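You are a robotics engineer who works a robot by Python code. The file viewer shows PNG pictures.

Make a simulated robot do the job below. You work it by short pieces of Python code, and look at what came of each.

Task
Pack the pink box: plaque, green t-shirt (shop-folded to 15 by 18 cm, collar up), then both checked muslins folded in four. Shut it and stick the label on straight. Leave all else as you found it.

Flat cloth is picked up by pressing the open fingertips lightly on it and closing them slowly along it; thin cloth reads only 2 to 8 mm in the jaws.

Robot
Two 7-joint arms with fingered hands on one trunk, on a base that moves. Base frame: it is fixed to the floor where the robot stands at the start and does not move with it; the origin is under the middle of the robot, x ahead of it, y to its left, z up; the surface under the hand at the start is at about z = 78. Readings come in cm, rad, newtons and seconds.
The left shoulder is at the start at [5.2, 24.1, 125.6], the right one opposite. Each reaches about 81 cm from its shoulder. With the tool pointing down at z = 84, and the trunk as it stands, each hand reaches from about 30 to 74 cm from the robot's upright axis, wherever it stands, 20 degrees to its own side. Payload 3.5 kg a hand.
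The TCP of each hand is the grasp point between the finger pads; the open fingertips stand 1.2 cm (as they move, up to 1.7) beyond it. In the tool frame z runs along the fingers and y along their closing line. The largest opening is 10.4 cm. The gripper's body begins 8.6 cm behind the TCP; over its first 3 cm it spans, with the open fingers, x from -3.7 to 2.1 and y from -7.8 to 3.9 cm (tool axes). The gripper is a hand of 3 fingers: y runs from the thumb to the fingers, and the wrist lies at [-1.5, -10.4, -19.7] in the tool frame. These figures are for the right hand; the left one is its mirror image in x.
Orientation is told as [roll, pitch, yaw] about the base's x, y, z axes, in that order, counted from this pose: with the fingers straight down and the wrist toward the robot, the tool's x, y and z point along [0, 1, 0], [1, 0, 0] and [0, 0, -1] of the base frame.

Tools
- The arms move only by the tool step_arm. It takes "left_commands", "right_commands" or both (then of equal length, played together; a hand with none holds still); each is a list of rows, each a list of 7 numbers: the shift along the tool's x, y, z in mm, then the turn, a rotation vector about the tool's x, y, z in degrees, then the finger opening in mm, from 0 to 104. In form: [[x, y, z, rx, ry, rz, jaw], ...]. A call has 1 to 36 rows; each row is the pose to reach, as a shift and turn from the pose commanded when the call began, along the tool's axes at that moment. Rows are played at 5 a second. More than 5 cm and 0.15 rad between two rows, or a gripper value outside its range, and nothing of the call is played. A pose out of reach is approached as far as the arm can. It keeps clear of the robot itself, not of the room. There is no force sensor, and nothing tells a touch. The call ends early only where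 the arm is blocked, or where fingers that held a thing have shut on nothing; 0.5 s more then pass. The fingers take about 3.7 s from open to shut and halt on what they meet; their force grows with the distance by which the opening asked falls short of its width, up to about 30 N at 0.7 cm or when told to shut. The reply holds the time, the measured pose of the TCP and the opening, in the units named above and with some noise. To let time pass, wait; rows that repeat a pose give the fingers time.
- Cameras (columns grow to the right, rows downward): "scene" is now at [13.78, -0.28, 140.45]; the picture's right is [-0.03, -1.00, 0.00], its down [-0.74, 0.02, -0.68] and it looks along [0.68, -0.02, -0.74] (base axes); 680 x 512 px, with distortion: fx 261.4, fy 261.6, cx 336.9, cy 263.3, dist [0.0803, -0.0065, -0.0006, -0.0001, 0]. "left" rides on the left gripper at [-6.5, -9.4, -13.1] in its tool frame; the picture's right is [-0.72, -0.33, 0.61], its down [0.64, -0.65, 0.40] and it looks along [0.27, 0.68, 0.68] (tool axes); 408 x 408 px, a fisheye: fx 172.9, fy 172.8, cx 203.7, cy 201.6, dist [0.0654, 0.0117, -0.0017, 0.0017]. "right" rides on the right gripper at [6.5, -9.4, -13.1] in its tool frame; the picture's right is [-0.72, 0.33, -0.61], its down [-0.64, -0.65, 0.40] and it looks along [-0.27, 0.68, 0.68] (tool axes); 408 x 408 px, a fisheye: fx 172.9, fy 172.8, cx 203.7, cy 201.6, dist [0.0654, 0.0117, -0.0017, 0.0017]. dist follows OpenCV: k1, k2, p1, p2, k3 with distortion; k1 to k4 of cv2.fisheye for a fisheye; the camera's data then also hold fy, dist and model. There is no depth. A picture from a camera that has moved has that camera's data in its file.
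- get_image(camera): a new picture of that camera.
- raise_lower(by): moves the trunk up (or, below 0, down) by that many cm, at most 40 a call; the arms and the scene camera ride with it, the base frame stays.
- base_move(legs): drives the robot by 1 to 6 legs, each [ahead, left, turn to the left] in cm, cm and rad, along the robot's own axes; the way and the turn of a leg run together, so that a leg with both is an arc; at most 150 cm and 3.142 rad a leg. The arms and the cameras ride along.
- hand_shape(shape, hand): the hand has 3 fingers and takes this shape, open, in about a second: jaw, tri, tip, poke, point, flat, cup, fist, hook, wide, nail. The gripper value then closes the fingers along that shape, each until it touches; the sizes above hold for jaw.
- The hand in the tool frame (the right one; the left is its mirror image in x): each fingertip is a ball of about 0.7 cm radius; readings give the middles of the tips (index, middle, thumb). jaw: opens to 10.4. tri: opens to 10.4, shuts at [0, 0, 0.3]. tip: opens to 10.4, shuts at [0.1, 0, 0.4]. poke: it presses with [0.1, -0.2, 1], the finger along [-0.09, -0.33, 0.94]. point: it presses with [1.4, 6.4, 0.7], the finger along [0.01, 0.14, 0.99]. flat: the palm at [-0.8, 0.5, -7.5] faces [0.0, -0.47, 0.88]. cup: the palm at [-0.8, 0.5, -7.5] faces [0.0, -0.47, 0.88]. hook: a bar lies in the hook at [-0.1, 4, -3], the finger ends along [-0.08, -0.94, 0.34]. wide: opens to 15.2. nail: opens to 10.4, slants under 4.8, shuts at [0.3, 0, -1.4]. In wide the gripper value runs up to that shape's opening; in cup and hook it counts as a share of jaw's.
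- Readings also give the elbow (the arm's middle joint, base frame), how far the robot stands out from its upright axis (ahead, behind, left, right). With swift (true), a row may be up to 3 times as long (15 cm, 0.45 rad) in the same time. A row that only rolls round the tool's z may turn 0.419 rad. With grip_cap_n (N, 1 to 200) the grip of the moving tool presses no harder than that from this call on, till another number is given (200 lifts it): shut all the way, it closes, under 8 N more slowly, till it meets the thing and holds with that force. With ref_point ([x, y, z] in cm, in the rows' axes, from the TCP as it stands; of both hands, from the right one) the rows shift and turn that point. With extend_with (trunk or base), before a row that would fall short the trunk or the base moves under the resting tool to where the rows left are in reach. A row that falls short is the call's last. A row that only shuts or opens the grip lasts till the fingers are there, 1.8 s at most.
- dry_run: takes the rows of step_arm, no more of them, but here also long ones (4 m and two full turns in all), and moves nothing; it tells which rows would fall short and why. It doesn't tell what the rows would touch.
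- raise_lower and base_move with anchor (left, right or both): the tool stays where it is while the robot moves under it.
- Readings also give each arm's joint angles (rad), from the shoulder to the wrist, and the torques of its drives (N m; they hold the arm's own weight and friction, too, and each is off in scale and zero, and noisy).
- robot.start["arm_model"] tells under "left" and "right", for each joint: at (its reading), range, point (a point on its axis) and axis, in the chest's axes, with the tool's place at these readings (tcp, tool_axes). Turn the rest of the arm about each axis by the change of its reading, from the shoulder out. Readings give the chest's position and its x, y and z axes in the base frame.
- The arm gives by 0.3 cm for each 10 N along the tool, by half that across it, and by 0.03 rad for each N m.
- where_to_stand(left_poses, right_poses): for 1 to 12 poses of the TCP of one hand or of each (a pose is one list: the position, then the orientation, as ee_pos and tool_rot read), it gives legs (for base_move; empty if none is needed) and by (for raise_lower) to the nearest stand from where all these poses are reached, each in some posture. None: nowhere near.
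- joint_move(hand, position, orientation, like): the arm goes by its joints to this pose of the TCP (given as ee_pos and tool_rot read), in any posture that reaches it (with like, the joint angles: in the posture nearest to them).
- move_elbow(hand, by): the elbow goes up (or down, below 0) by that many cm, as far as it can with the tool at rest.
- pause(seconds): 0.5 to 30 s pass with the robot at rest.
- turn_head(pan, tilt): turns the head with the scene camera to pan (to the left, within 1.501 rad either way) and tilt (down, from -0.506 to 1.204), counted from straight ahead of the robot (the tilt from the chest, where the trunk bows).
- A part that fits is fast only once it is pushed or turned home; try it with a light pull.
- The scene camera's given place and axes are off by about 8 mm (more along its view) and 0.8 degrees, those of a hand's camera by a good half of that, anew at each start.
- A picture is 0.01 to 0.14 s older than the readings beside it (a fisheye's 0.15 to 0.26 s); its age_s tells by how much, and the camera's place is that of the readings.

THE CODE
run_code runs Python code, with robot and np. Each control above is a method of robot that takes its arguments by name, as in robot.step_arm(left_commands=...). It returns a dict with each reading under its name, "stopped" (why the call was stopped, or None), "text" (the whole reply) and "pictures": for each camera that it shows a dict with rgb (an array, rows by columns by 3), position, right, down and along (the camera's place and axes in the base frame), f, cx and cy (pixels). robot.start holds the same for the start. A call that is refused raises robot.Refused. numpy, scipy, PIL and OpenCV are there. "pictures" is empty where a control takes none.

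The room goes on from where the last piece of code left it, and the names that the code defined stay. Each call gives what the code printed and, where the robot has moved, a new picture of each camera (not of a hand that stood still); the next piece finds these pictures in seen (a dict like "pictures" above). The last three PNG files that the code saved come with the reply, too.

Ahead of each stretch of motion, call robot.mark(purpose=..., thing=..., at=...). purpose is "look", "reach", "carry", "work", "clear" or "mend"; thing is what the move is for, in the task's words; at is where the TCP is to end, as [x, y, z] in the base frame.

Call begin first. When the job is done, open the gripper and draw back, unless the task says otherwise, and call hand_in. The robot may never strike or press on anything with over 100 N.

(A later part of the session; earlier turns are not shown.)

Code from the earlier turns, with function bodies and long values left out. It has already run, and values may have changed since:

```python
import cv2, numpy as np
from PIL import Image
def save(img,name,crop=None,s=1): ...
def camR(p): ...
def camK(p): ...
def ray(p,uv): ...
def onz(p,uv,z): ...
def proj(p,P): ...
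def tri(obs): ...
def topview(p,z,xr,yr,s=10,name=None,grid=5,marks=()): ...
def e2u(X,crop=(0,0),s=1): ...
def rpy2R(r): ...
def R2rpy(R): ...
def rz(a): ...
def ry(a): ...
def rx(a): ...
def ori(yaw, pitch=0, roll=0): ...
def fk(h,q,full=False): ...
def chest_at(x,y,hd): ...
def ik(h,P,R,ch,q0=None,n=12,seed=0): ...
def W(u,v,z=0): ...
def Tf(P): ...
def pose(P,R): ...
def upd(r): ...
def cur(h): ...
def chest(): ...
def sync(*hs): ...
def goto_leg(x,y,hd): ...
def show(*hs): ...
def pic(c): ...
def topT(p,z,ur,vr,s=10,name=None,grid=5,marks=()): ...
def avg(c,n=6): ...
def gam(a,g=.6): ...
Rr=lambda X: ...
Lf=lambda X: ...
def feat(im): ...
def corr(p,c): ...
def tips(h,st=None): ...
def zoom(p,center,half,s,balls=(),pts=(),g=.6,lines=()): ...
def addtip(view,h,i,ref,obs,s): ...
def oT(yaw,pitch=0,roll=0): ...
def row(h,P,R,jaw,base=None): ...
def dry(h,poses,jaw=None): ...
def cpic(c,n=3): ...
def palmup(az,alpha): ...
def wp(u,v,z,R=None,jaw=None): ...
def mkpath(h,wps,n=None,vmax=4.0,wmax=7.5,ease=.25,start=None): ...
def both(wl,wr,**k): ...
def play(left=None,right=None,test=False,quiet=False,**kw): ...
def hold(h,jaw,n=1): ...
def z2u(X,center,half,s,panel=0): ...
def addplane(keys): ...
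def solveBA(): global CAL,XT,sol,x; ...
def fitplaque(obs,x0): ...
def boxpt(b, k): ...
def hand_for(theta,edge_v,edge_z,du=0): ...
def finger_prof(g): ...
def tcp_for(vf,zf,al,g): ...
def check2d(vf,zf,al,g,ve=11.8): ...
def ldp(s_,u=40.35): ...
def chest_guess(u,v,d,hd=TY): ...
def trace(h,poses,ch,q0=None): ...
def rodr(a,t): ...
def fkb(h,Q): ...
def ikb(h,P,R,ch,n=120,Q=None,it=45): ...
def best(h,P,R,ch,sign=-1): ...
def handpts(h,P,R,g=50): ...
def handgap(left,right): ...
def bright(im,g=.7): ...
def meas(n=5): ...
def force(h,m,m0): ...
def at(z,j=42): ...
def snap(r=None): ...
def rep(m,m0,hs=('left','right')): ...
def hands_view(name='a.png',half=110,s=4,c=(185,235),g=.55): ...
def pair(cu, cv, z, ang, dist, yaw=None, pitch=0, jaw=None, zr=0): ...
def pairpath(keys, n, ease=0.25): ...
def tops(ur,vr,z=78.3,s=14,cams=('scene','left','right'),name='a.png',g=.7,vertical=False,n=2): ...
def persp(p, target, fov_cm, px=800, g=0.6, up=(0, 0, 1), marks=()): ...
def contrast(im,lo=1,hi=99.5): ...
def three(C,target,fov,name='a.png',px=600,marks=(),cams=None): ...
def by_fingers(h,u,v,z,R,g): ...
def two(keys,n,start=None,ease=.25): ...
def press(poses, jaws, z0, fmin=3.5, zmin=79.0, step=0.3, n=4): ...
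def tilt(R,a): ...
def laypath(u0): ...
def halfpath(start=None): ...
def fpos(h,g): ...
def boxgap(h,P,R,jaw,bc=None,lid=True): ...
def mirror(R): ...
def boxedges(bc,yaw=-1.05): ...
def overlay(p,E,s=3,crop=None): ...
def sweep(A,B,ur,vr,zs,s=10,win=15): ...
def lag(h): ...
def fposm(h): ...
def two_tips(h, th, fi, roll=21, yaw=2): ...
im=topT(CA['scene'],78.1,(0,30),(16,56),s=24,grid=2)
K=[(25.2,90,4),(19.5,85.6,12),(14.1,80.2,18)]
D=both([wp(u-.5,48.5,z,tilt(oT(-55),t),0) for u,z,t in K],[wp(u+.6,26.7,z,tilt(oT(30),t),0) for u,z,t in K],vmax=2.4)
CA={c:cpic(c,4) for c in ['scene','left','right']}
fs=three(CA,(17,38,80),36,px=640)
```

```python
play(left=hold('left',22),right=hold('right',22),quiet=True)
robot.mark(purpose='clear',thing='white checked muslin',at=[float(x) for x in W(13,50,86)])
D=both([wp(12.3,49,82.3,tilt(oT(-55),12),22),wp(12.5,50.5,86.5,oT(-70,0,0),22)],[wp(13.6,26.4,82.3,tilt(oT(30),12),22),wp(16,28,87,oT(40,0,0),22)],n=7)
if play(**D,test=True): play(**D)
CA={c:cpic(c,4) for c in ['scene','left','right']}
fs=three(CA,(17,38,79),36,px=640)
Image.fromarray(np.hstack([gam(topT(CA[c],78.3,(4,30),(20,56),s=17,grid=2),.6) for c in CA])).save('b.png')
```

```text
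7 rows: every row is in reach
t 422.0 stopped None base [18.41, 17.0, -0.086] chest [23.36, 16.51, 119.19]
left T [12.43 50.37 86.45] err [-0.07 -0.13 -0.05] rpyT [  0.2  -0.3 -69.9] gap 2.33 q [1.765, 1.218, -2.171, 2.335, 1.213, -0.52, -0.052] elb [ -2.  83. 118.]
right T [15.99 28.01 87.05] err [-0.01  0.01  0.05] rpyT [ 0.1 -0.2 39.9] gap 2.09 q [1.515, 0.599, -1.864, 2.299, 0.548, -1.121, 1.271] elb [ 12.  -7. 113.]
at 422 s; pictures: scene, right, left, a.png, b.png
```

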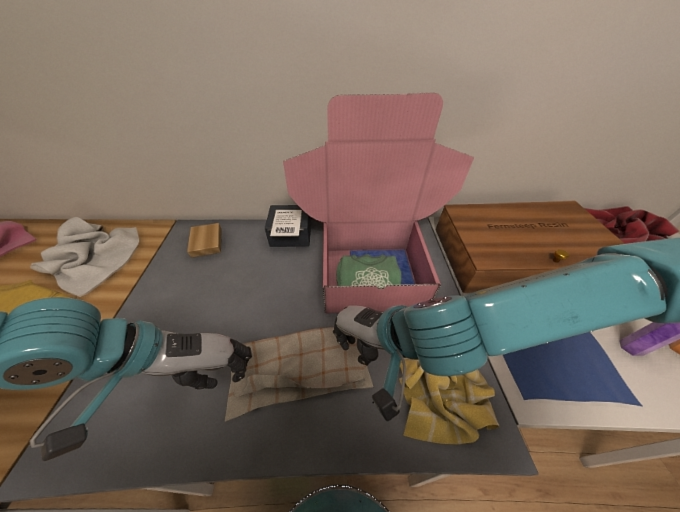

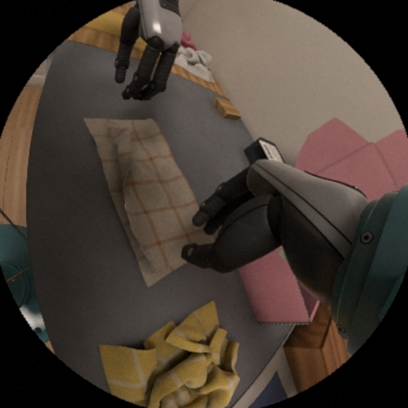

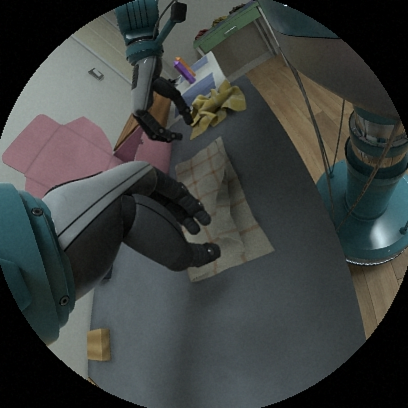

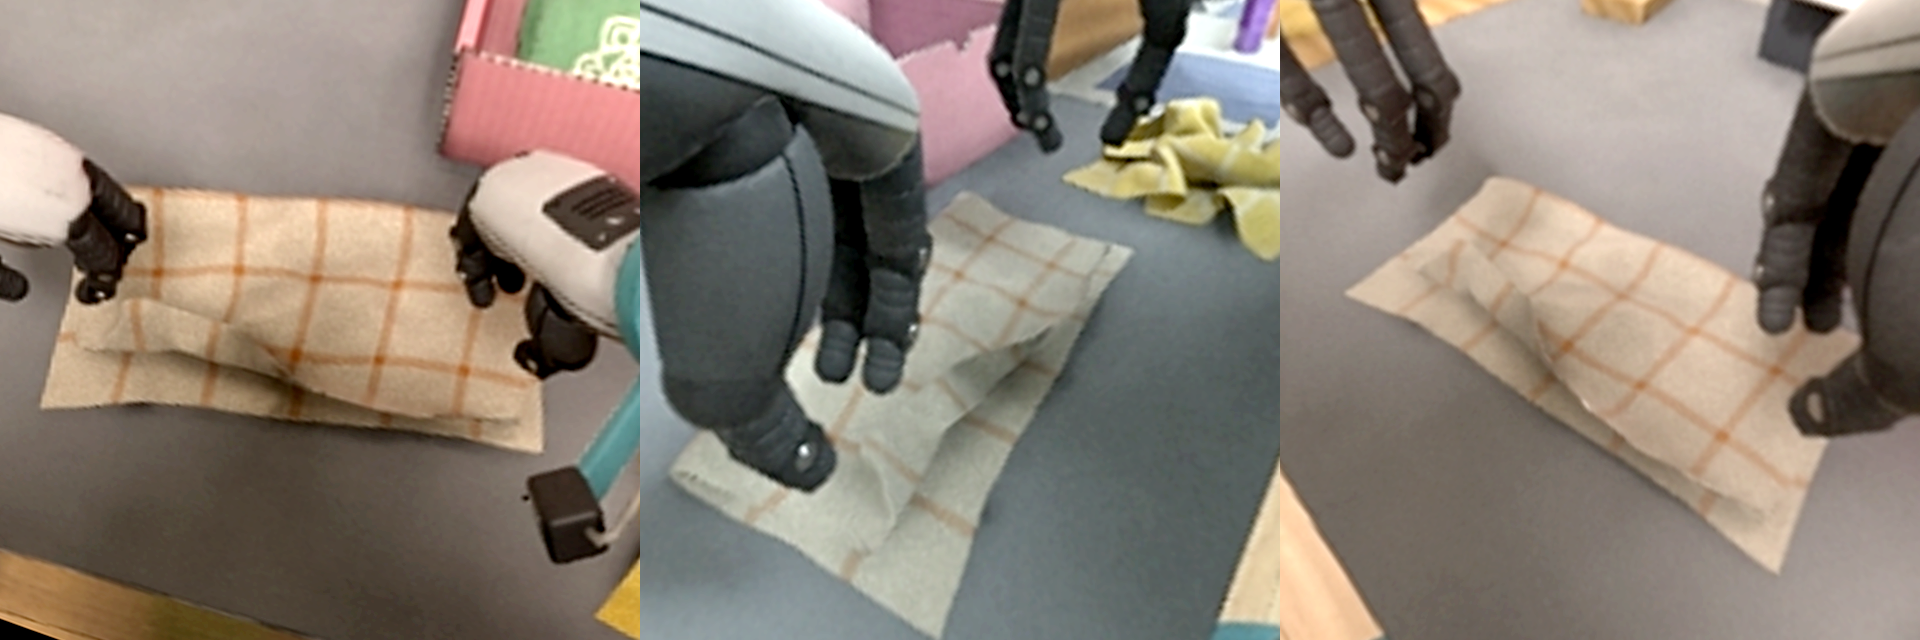

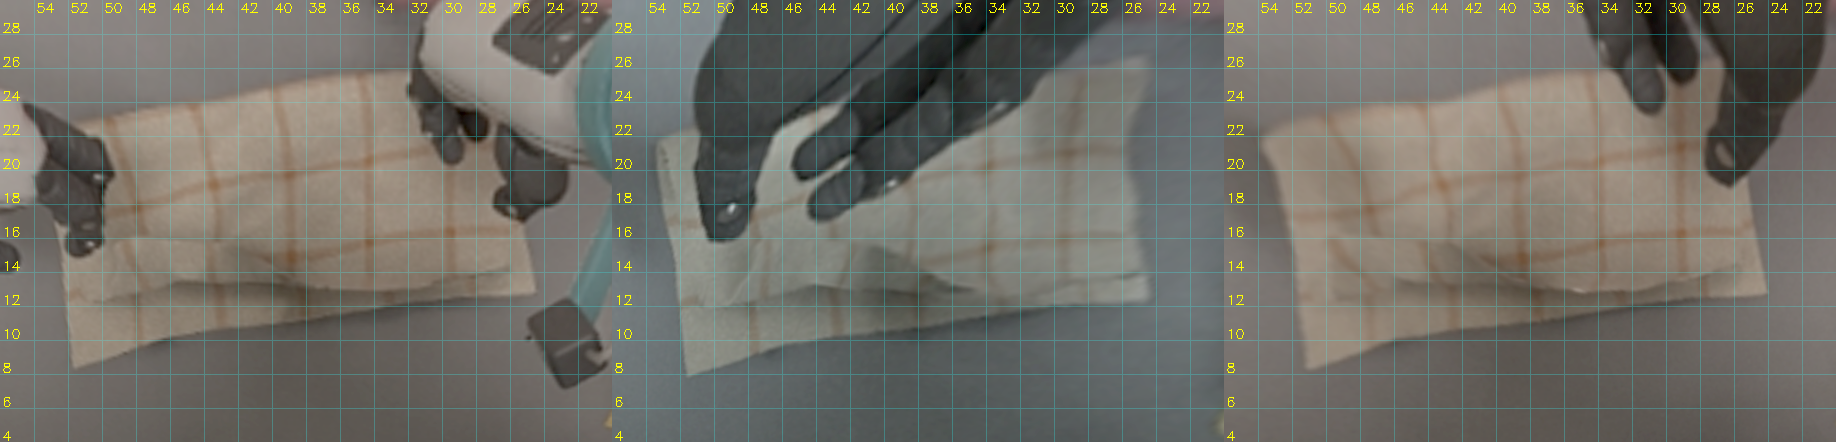

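```python
robot.mark(purpose='work',thing='white checked muslin',at=[float(x) for x in W(9.8,47.3,80)])
RL=oT(-82,.5,0)
pl=mkpath('left',[wp(17,48.5,83,RL,28),wp(17.8,48.0,79.6,RL,28)],vmax=3)
pl+=mkpath('left',[wp(13,47.6,79.6,RL,28),wp(9.6,47.3,79.7,tilt(RL,-4),28),wp(9.3,49,84,tilt(RL,-4),24)],start=pl[-1],vmax=1.7)
if play(left=pl,test=True): play(left=pl)
CA={c:cpic(c,4) for c in ['scene','left','right']}
fs=three(CA,(14,44,79),26,px=640)
Image.fromarray(np.hstack([contrast(gam(topT(CA[c],78.3,(4,30),(20,56),s=17,grid=2),.6)) for c in CA])).save('b.png')
```

```text
16 rows: every row is in reach
t 425.9 stopped None base [18.41, 17.0, -0.086] chest [23.36, 16.51, 119.19]
left T [ 9.23 48.92 83.96] err [-0.07 -0.08 -0.04] rpyT [ -3.9   0.3 -82.1] gap 2.32 q [1.684, 1.133, -2.173, 2.278, 1.457, -0.515, -0.396] elb [  1.  82. 117.]
at 426 s; pictures: scene, left, a.png, b.png
```

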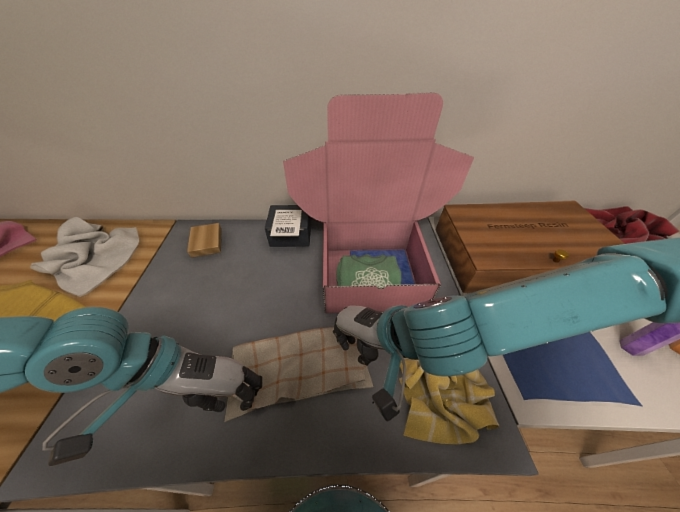

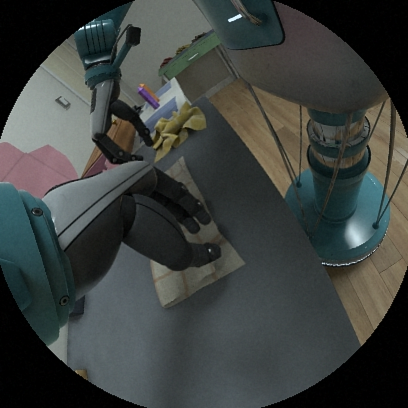

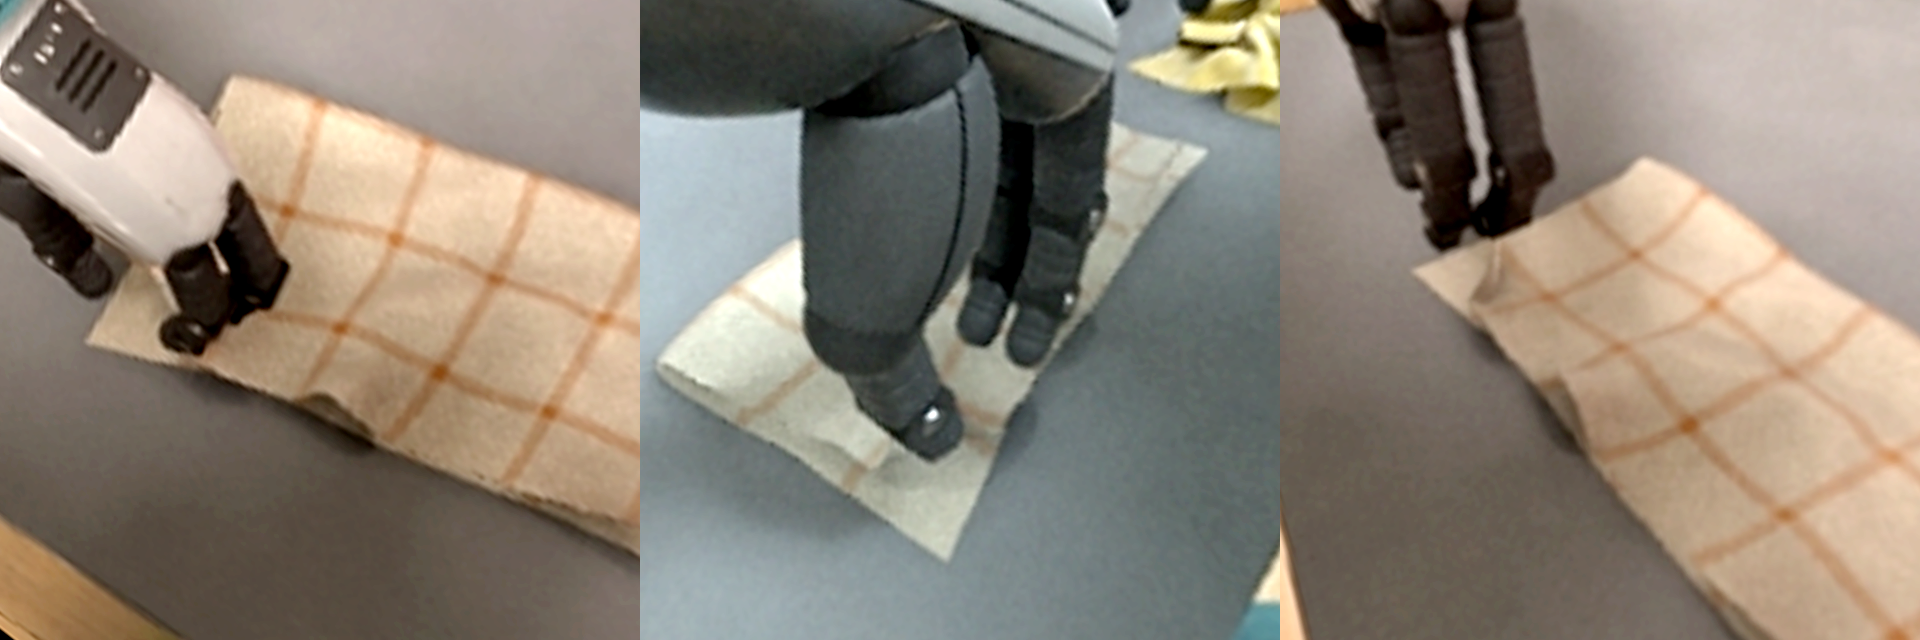

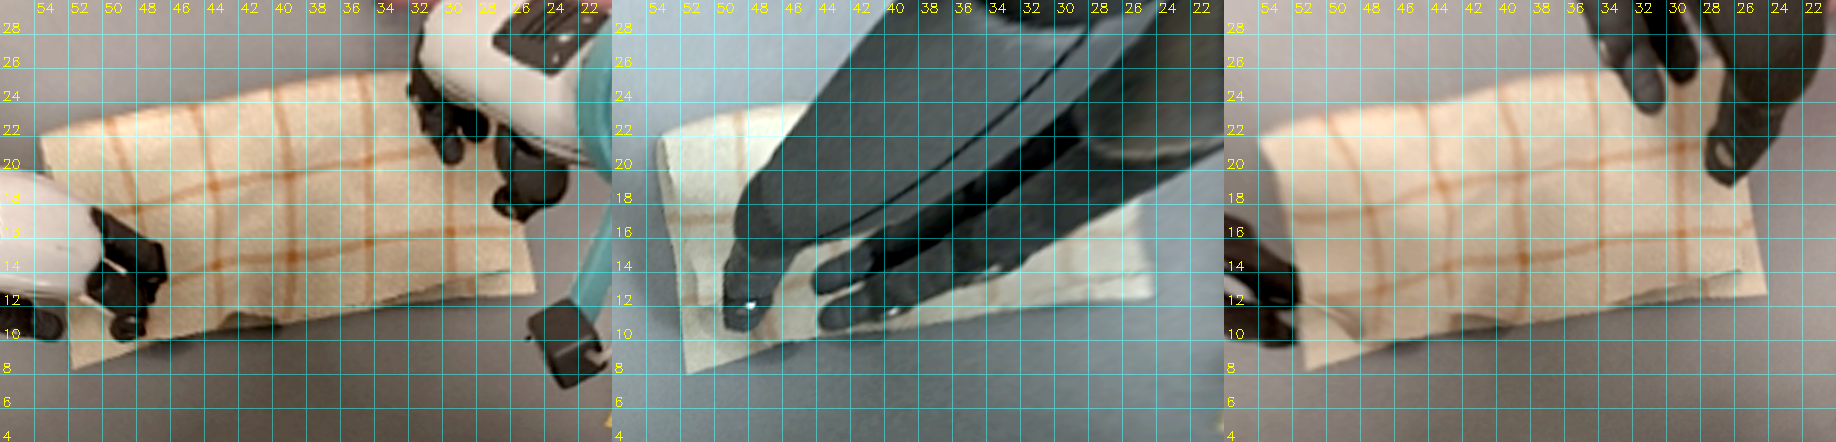

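```python
CA={c:cpic(c,12) for c in ['scene','left','right']}
fs=three(CA,(11,49,78.5),11,px=640)
```

```text
at 426 s; pictures: a.png
```

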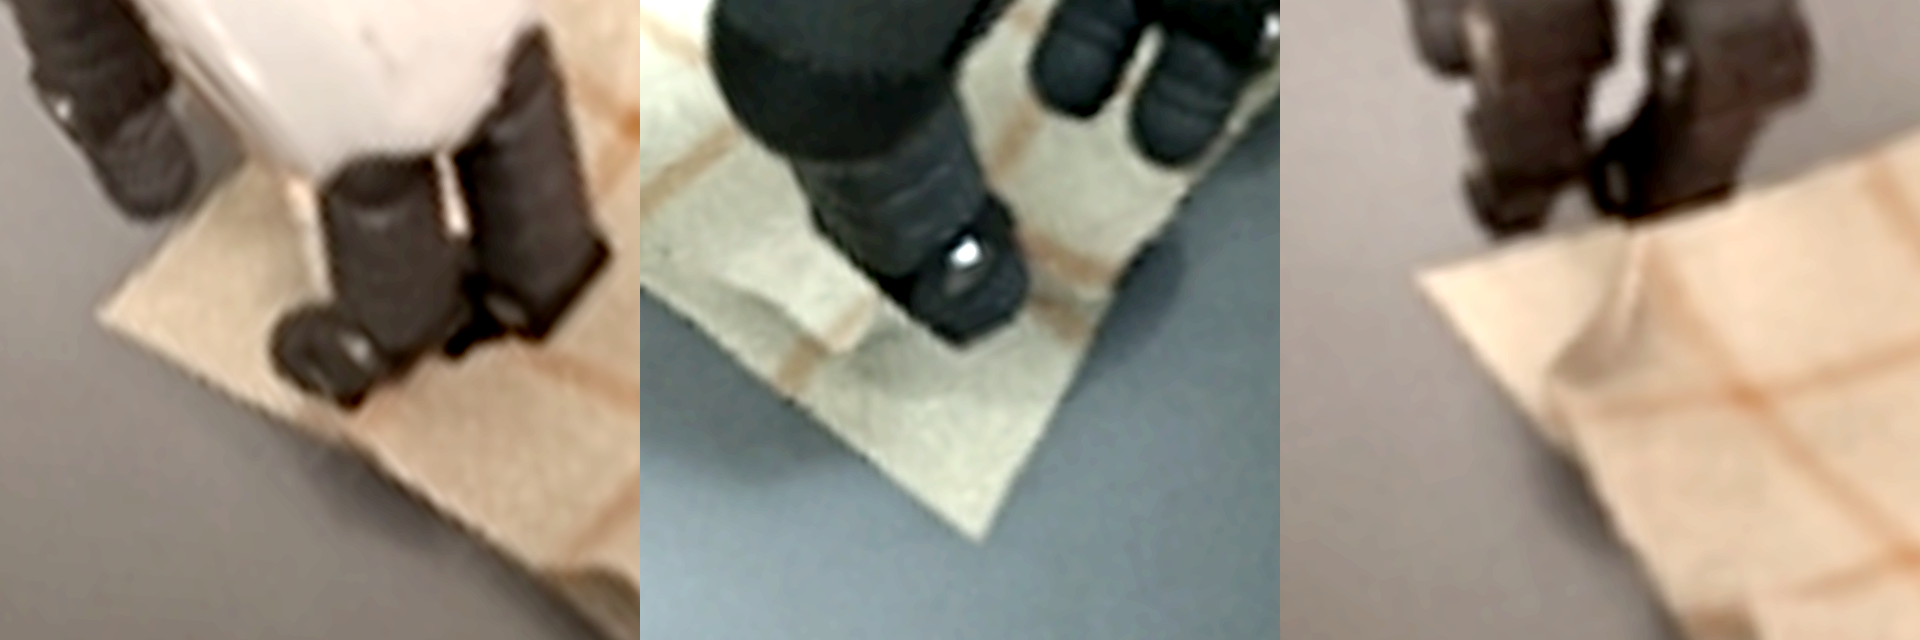

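```python
RL=oT(-82,.5,0); RR=oT(80,1.2,0)
pl=mkpath('left',[by_fingers('left',13.6,47.2,82,RL,24),by_fingers('left',13.4,47.2,79.25,RL,24)],n=5)
pl+=mkpath('left',[by_fingers('left',11.2,49.3,79.2,RL,24),by_fingers('left',9.2,51.2,79.2,tilt(RL,-3),24),wp(9.6,52.5,82,tilt(RL,-2),24),wp(10.4,50.4,82.5,RL,24)],start=pl[-1],n=12)
pr=mkpath('right',[wp(23,34,88,oT(55,0,0),22),wp(24,46,87,oT(72,0,0),24),wp(20.9,52,82.5,RR,24)],n=17)
print(handgap(pl,pr))
robot.mark(purpose='reach',thing='white checked muslin',at=[float(x) for x in W(10.4,50.4,79)])
if play(left=pl,right=pr,test=True) and handgap(pl,pr).min()>1: play(left=pl,right=pr)
CA={c:cpic(c,5) for c in ['scene','left','right']}
fs=three(CA,(14,50,78.5),20,px=640)
Image.fromarray(np.hstack([contrast(gam(topT(CA[c],78.3,(4,28),(38,58),s=28,grid=2,marks=np.vstack([Tf(tips('left')),Tf(tips('right'))])),.6)) for c in CA])).save('b.png')
```

```text
[13.1 12.4 12.2 12.3 12.2 11.6 10.9 10.6 10.7 10.8 11.  10.2  8.6  5.9  3.8  2.7  2.3]
17 rows: every row is in reach
t 429.6 stopped None base [18.41, 17.0, -0.086] chest [23.4, 16.51, 119.08]
left T [10.32 50.28 82.52] err [-0.08 -0.12  0.02] rpyT [  0.1  -0.3 -82.1] gap 2.32 q [1.604, 1.18, -2.126, 2.253, 1.386, -0.489, -0.452] elb [ -1.  83. 116.]
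right T [20.88 52.01 82.55] err [-0.02  0.01  0.05] rpyT [ 0.1 -1.1 79.8] gap 2.27 q [1.337, -0.141, -1.672, 1.203, 1.241, -0.735, 0.0] elb [ 13.  15. 108.]
at 430 s; pictures: scene, right, left, a.png, b.png
```

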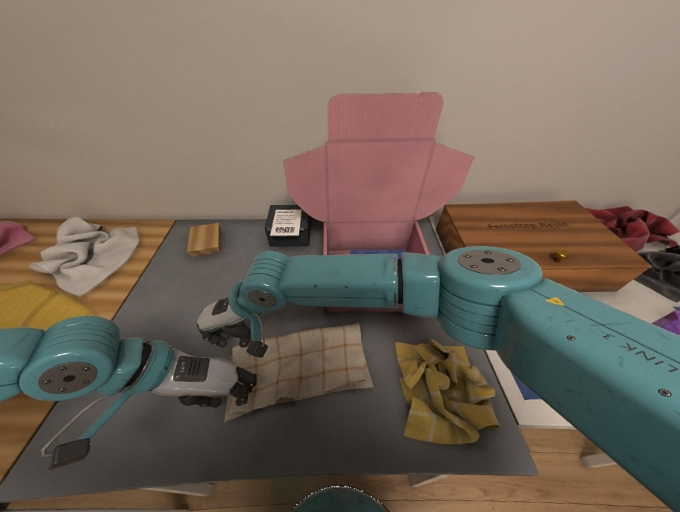

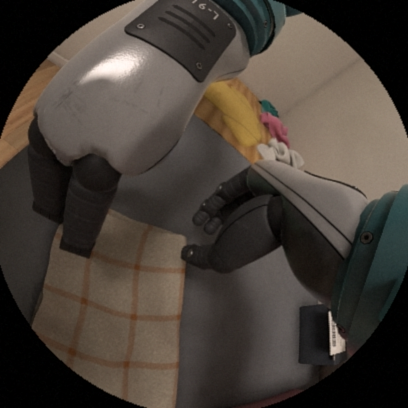

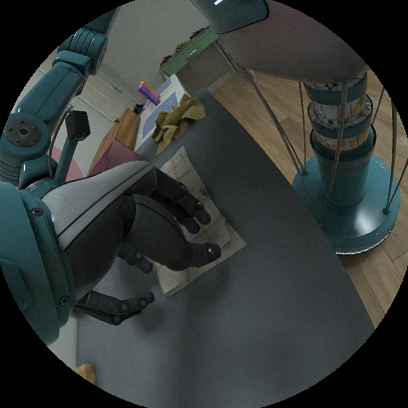

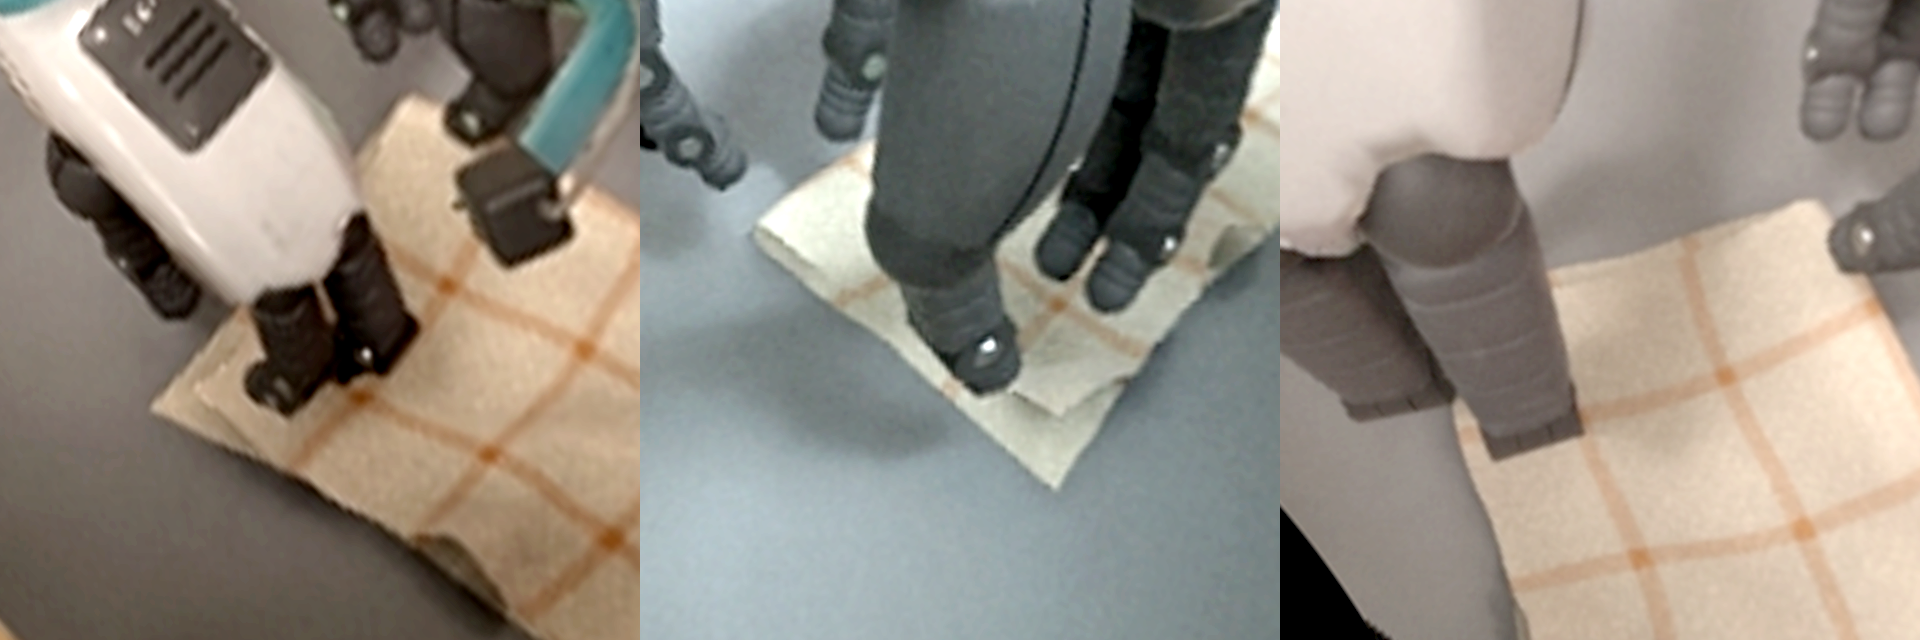

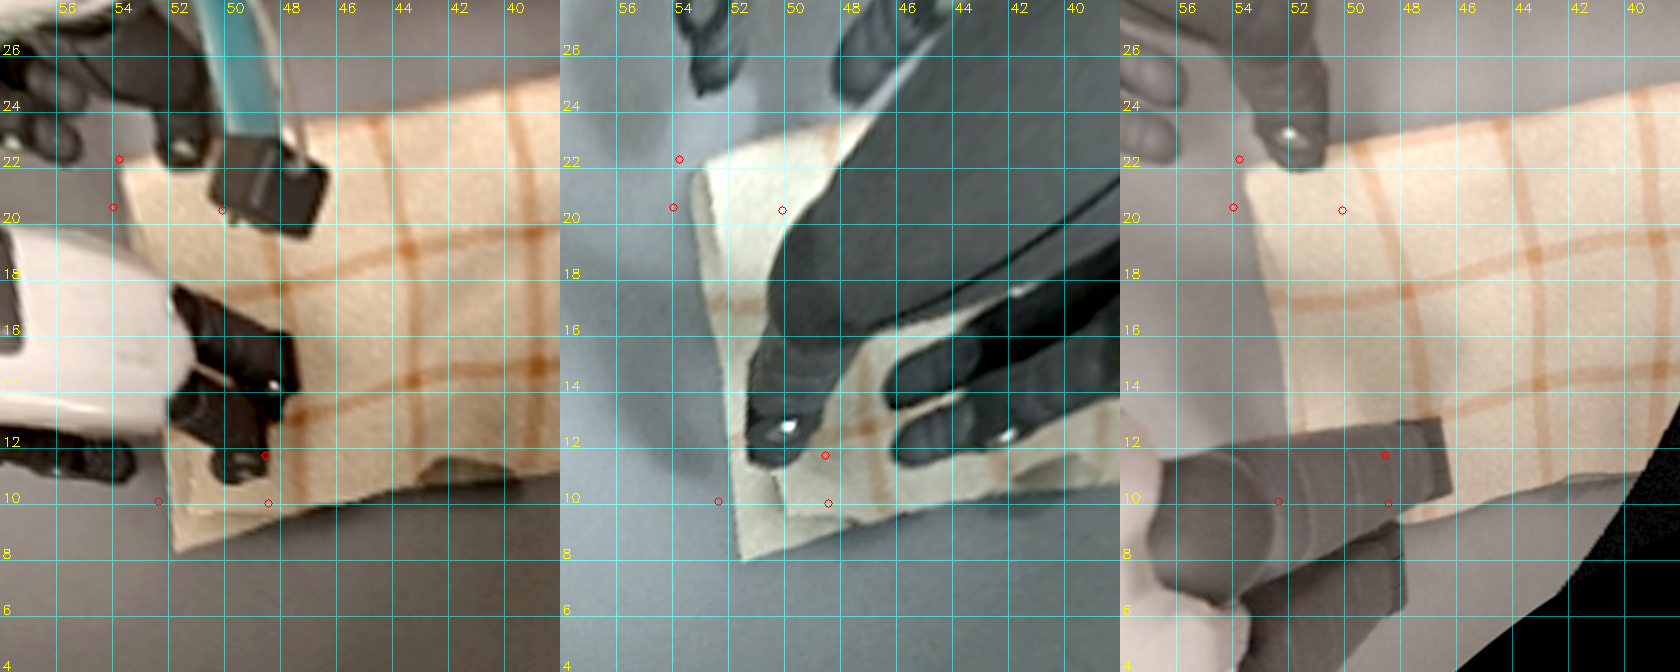

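```python
press({'left':(10.7,49.8,RL),'right':(20.6,51.3,RR)},{'left':24,'right':24},79.05,fmin=4,zmin=78.85,step=.12,n=4)
play(left=hold('left',0),right=hold('right',0),quiet=True)
robot.mark(purpose='work',thing='white checked muslin',at=[float(x) for x in W(14,26.4,80)])
D=both([wp(10.8,48.6,81.8,oT(-82,-3,0),0),wp(11.6,43.5,87,oT(-82,-9,0),0),wp(12.3,38.5,89.8,oT(-82,-15,0),0)],[wp(20.8,50.1,81.8,oT(81,3,0),0),wp(21.9,45,87,oT(83,8,0),0),wp(22.8,40,89.8,oT(85,13,0),0)],vmax=2.4)
print(handgap(D['left'],D['right']).min())
if play(**D,test=True): play(**D)
CA={c:cpic(c,4) for c in ['scene','left','right']}
fs=three(CA,(17,38,83),30,px=640)
Image.fromarray(np.hstack([contrast(gam(topT(CA[c],78.3,(4,30),(18,50),s=19,grid=2),.6)) for c in CA])).save('b.png')
```

```text
left z 79.05 lag 0.17; right z 79.05 lag 0.29; 
2.2
10 rows: every row is in reach
t 435.9 stopped None base [18.41, 17.0, -0.086] chest [23.39, 16.52, 119.08]
left T [12.27 38.4  89.8 ] err [-0.03 -0.1   0.  ] rpyT [  0.3  14.7 -82. ] gap 0.0 q [1.742, 0.606, -1.88, 2.232, 1.306, -0.948, 0.251] elb [ 12.  71. 119.]
right T [22.78 39.99 89.88] err [-0.02 -0.01  0.08] rpyT [ -0.1 -13.1  85.2] gap 0.0 q [1.328, 0.375, -1.482, 1.681, 1.44, -0.703, -0.302] elb [ 13.  -1. 108.]
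at 437 s; pictures: scene, right, left, a.png, b.png
```

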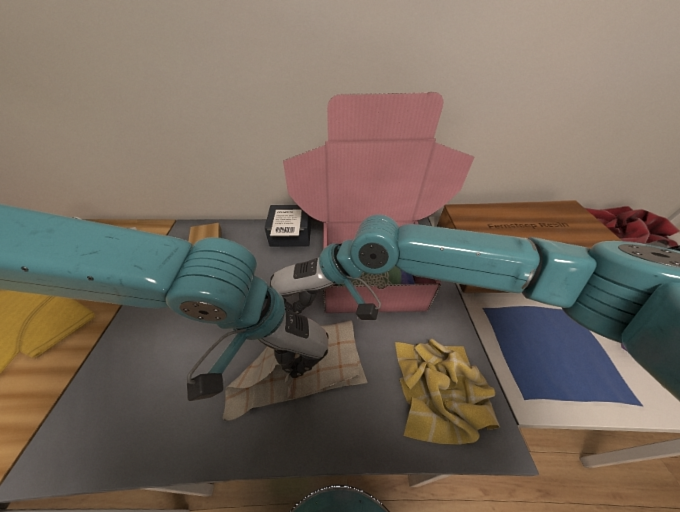

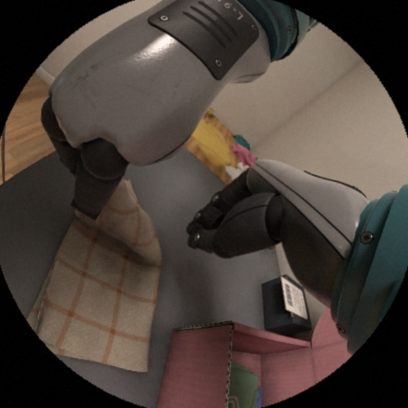

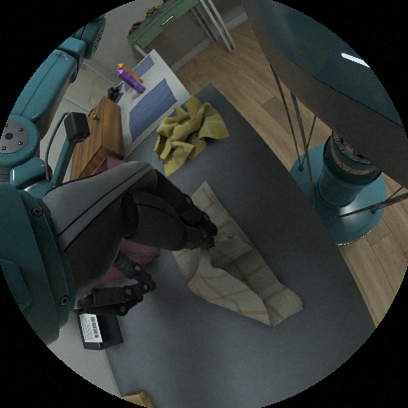

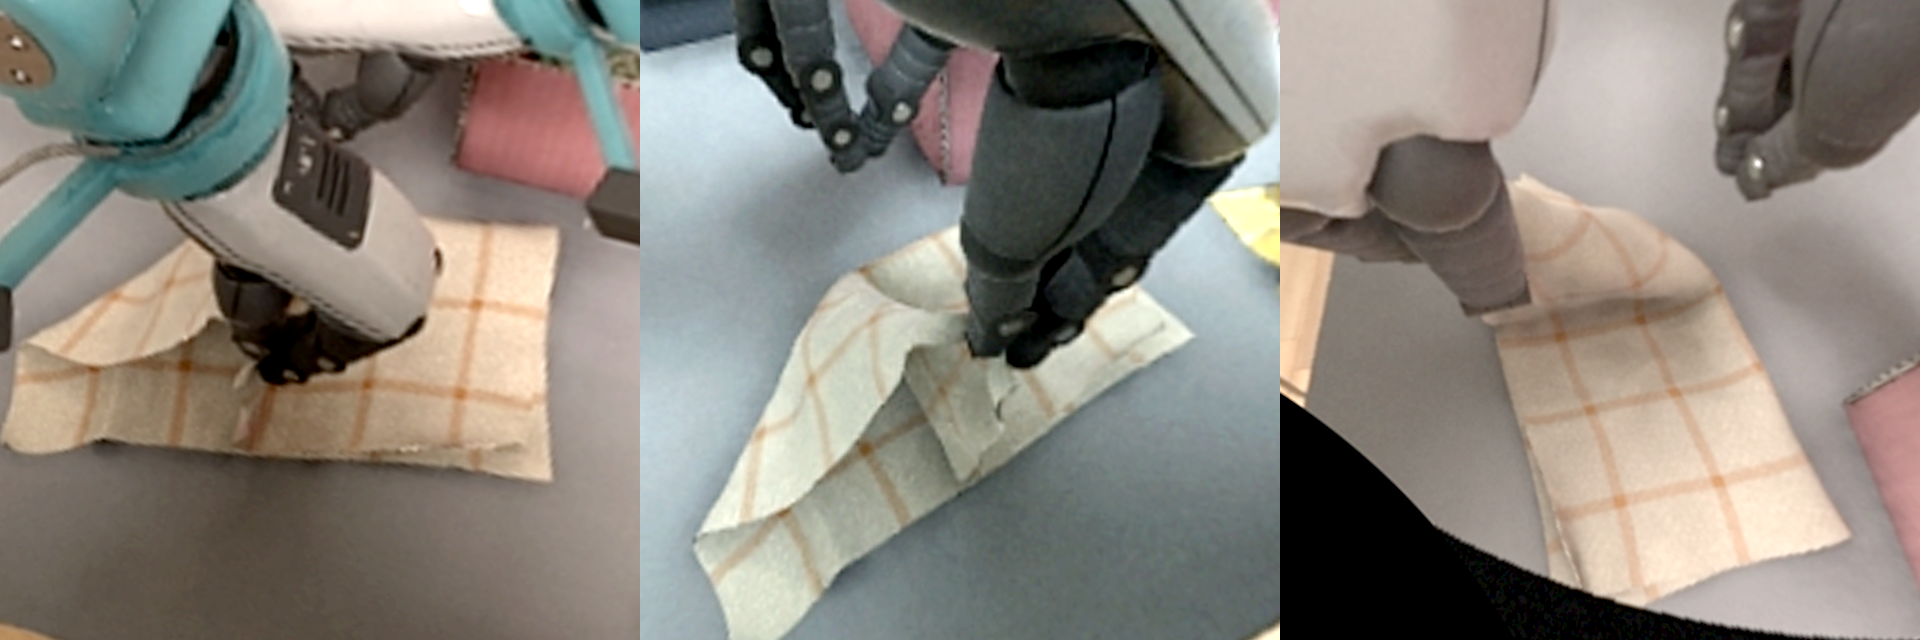

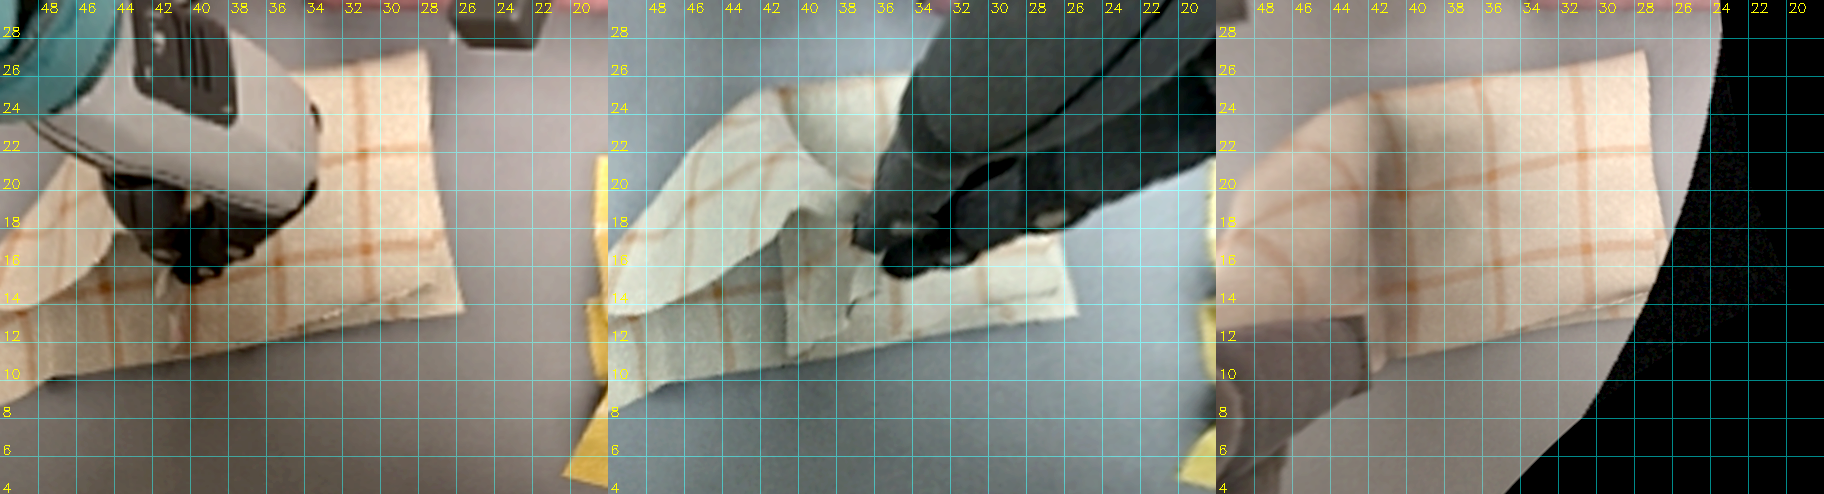

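```python
show()
import inspect
p=robot.get_image(camera='scene')
print(p.keys())
```

```text
t 435.9 stopped None base [18.41, 17.0, -0.086] chest [23.39, 16.52, 119.08]
left T [12.27 38.4  89.8 ] err [-0.03 -0.1   0.  ] rpyT [  0.3  14.7 -82. ] gap 0.0 q [1.742, 0.606, -1.88, 2.232, 1.306, -0.948, 0.251] elb [ 12.  71. 119.]
right T [22.78 39.99 89.88] err [-0.02 -0.01  0.08] rpyT [ -0.1 -13.1  85.2] gap 0.0 q [1.328, 0.375, -1.482, 1.681, 1.44, -0.703, -0.302] elb [ 13.  -1. 108.]
dict_keys(['stopped', 'text', 'taken', 'pictures'])
at 437 s; pictures: none, as the robot has not moved
```

```python
C={c:cpic(c) for c in ['scene','left','right']}
from PIL import Image
Image.fromarray(C['scene']['rgb'].astype(np.uint8)).resize((1360,1024),Image.LANCZOS).save('s.png')
fs=three(C,(15,45,80),60,'a.png',px=620)
topT(C['scene'],78.2,(0,36),(15,65),s=22,name='t.png')
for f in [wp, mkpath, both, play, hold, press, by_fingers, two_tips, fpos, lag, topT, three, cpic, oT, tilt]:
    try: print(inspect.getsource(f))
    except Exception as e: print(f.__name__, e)
```

```text
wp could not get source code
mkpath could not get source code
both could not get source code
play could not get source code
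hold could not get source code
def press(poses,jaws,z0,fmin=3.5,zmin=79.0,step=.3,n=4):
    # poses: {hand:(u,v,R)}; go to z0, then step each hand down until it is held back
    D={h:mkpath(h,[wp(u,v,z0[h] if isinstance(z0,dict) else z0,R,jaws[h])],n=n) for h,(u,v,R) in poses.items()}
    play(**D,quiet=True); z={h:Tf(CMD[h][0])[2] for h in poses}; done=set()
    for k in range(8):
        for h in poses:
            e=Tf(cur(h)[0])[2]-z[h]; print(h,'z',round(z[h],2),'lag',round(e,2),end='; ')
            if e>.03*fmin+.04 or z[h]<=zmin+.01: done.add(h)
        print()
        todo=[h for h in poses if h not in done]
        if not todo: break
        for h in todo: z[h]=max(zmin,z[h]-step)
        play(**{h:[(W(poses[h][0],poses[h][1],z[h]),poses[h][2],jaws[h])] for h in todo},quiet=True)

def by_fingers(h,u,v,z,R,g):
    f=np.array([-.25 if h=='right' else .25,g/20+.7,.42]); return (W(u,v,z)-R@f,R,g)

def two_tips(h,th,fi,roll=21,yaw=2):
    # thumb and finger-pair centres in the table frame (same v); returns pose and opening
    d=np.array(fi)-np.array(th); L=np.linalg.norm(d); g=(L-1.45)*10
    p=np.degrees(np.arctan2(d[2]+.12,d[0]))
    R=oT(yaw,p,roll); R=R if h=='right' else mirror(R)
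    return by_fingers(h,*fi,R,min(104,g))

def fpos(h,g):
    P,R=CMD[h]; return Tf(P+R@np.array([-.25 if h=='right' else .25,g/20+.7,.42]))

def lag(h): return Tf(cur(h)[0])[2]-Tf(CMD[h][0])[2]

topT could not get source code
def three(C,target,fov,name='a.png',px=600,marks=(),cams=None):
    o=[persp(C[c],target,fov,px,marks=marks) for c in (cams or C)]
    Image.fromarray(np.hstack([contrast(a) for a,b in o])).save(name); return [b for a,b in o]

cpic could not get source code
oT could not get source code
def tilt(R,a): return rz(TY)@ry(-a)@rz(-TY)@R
at 437 s; pictures: s.png, a.png, t.png
```

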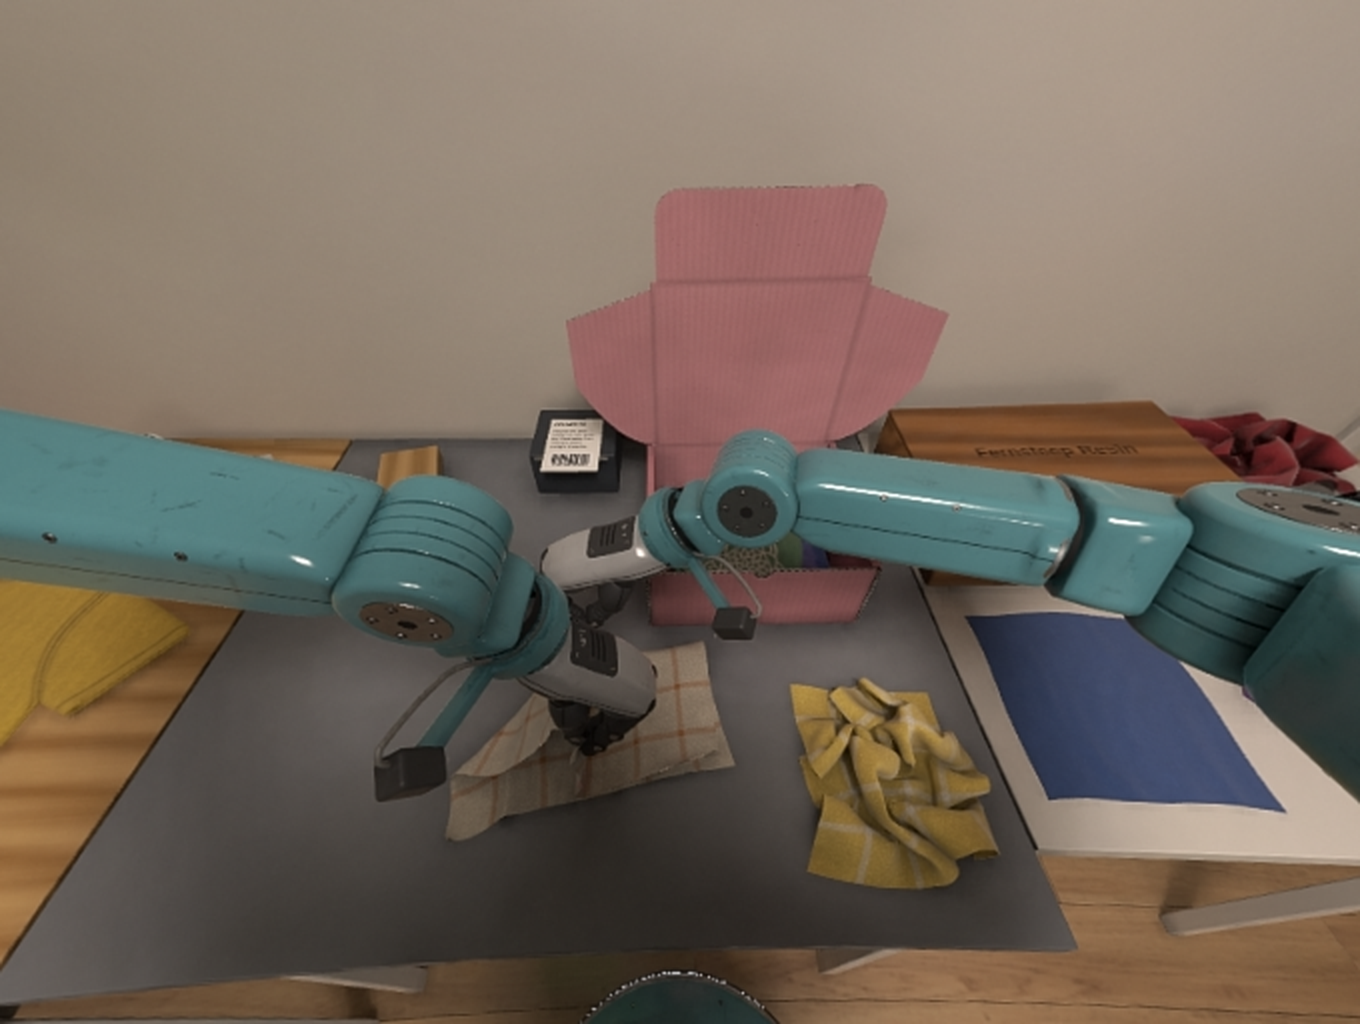

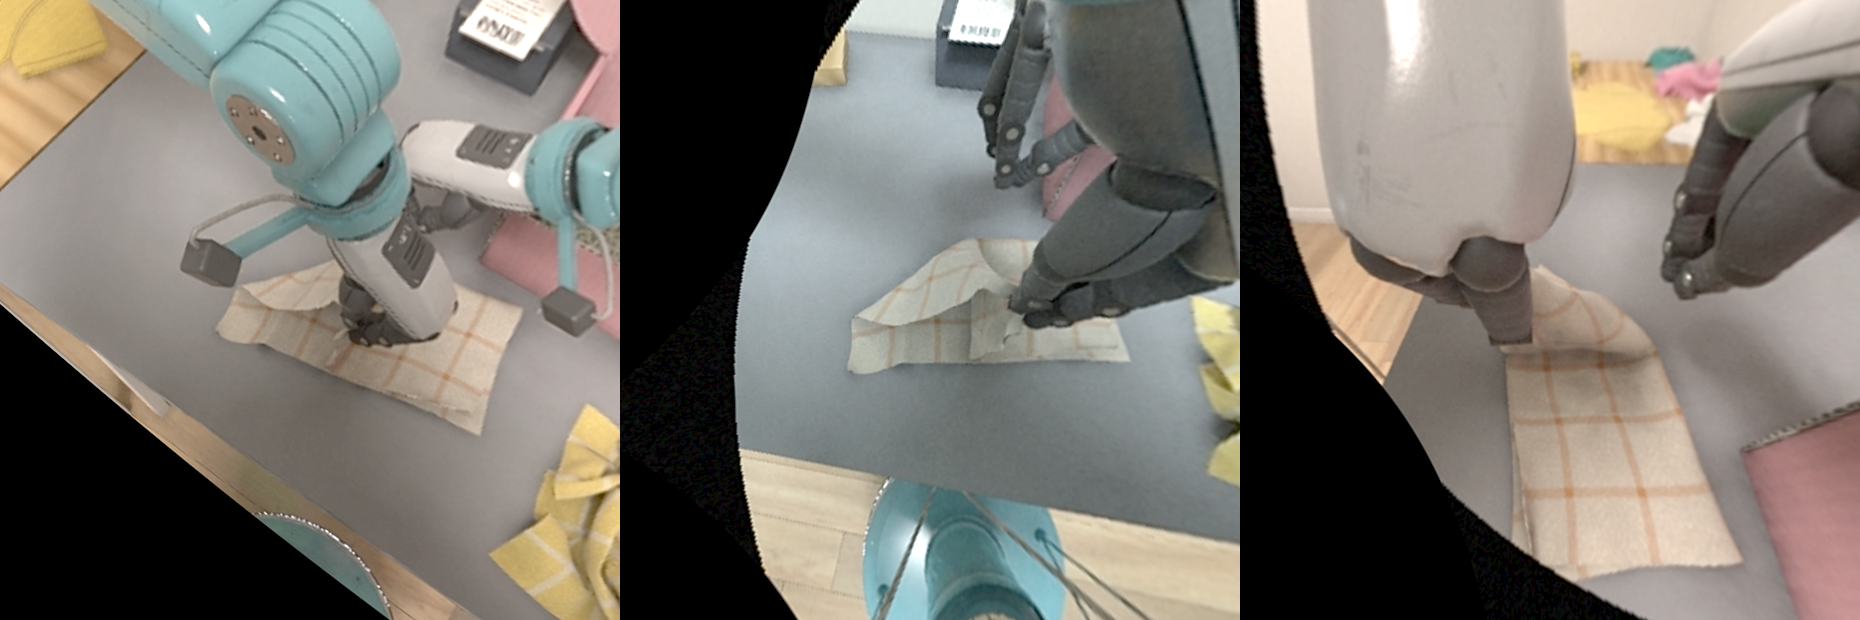

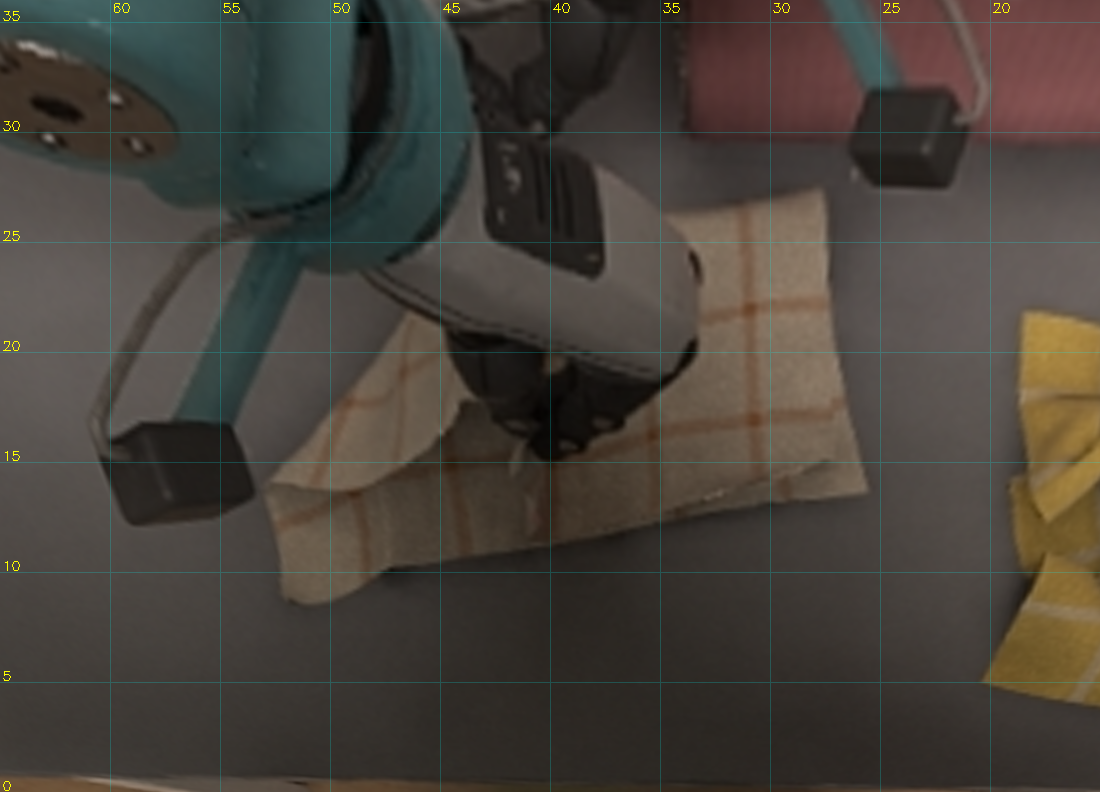

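```python
robot.mark(purpose='mend',thing='white checked muslin',at=list(W(10.6,50.0,80.6)))
wl=[wp(11.4,45.5,86,oT(-82,-8,0),0),wp(10.6,50.0,80.6,oT(-82,0.5,0),0)]
wr=[wp(23.0,45,88.5,oT(85,7,0),12),wp(23,49,86,oT(85,1.2,0),26)]
D=both(wl,wr,n=10)
print(type(D), D.keys() if isinstance(D,dict) else len(D))
print(handgap(**D) if isinstance(D,dict) else handgap(*D))
```

```text
<class 'dict'> dict_keys(['left', 'right'])
[2.6 3.1 3.9 4.8 5.7 6.4 6.8 7.1 7.4 7.4]
at 437 s; pictures: none, as the robot has not moved
```

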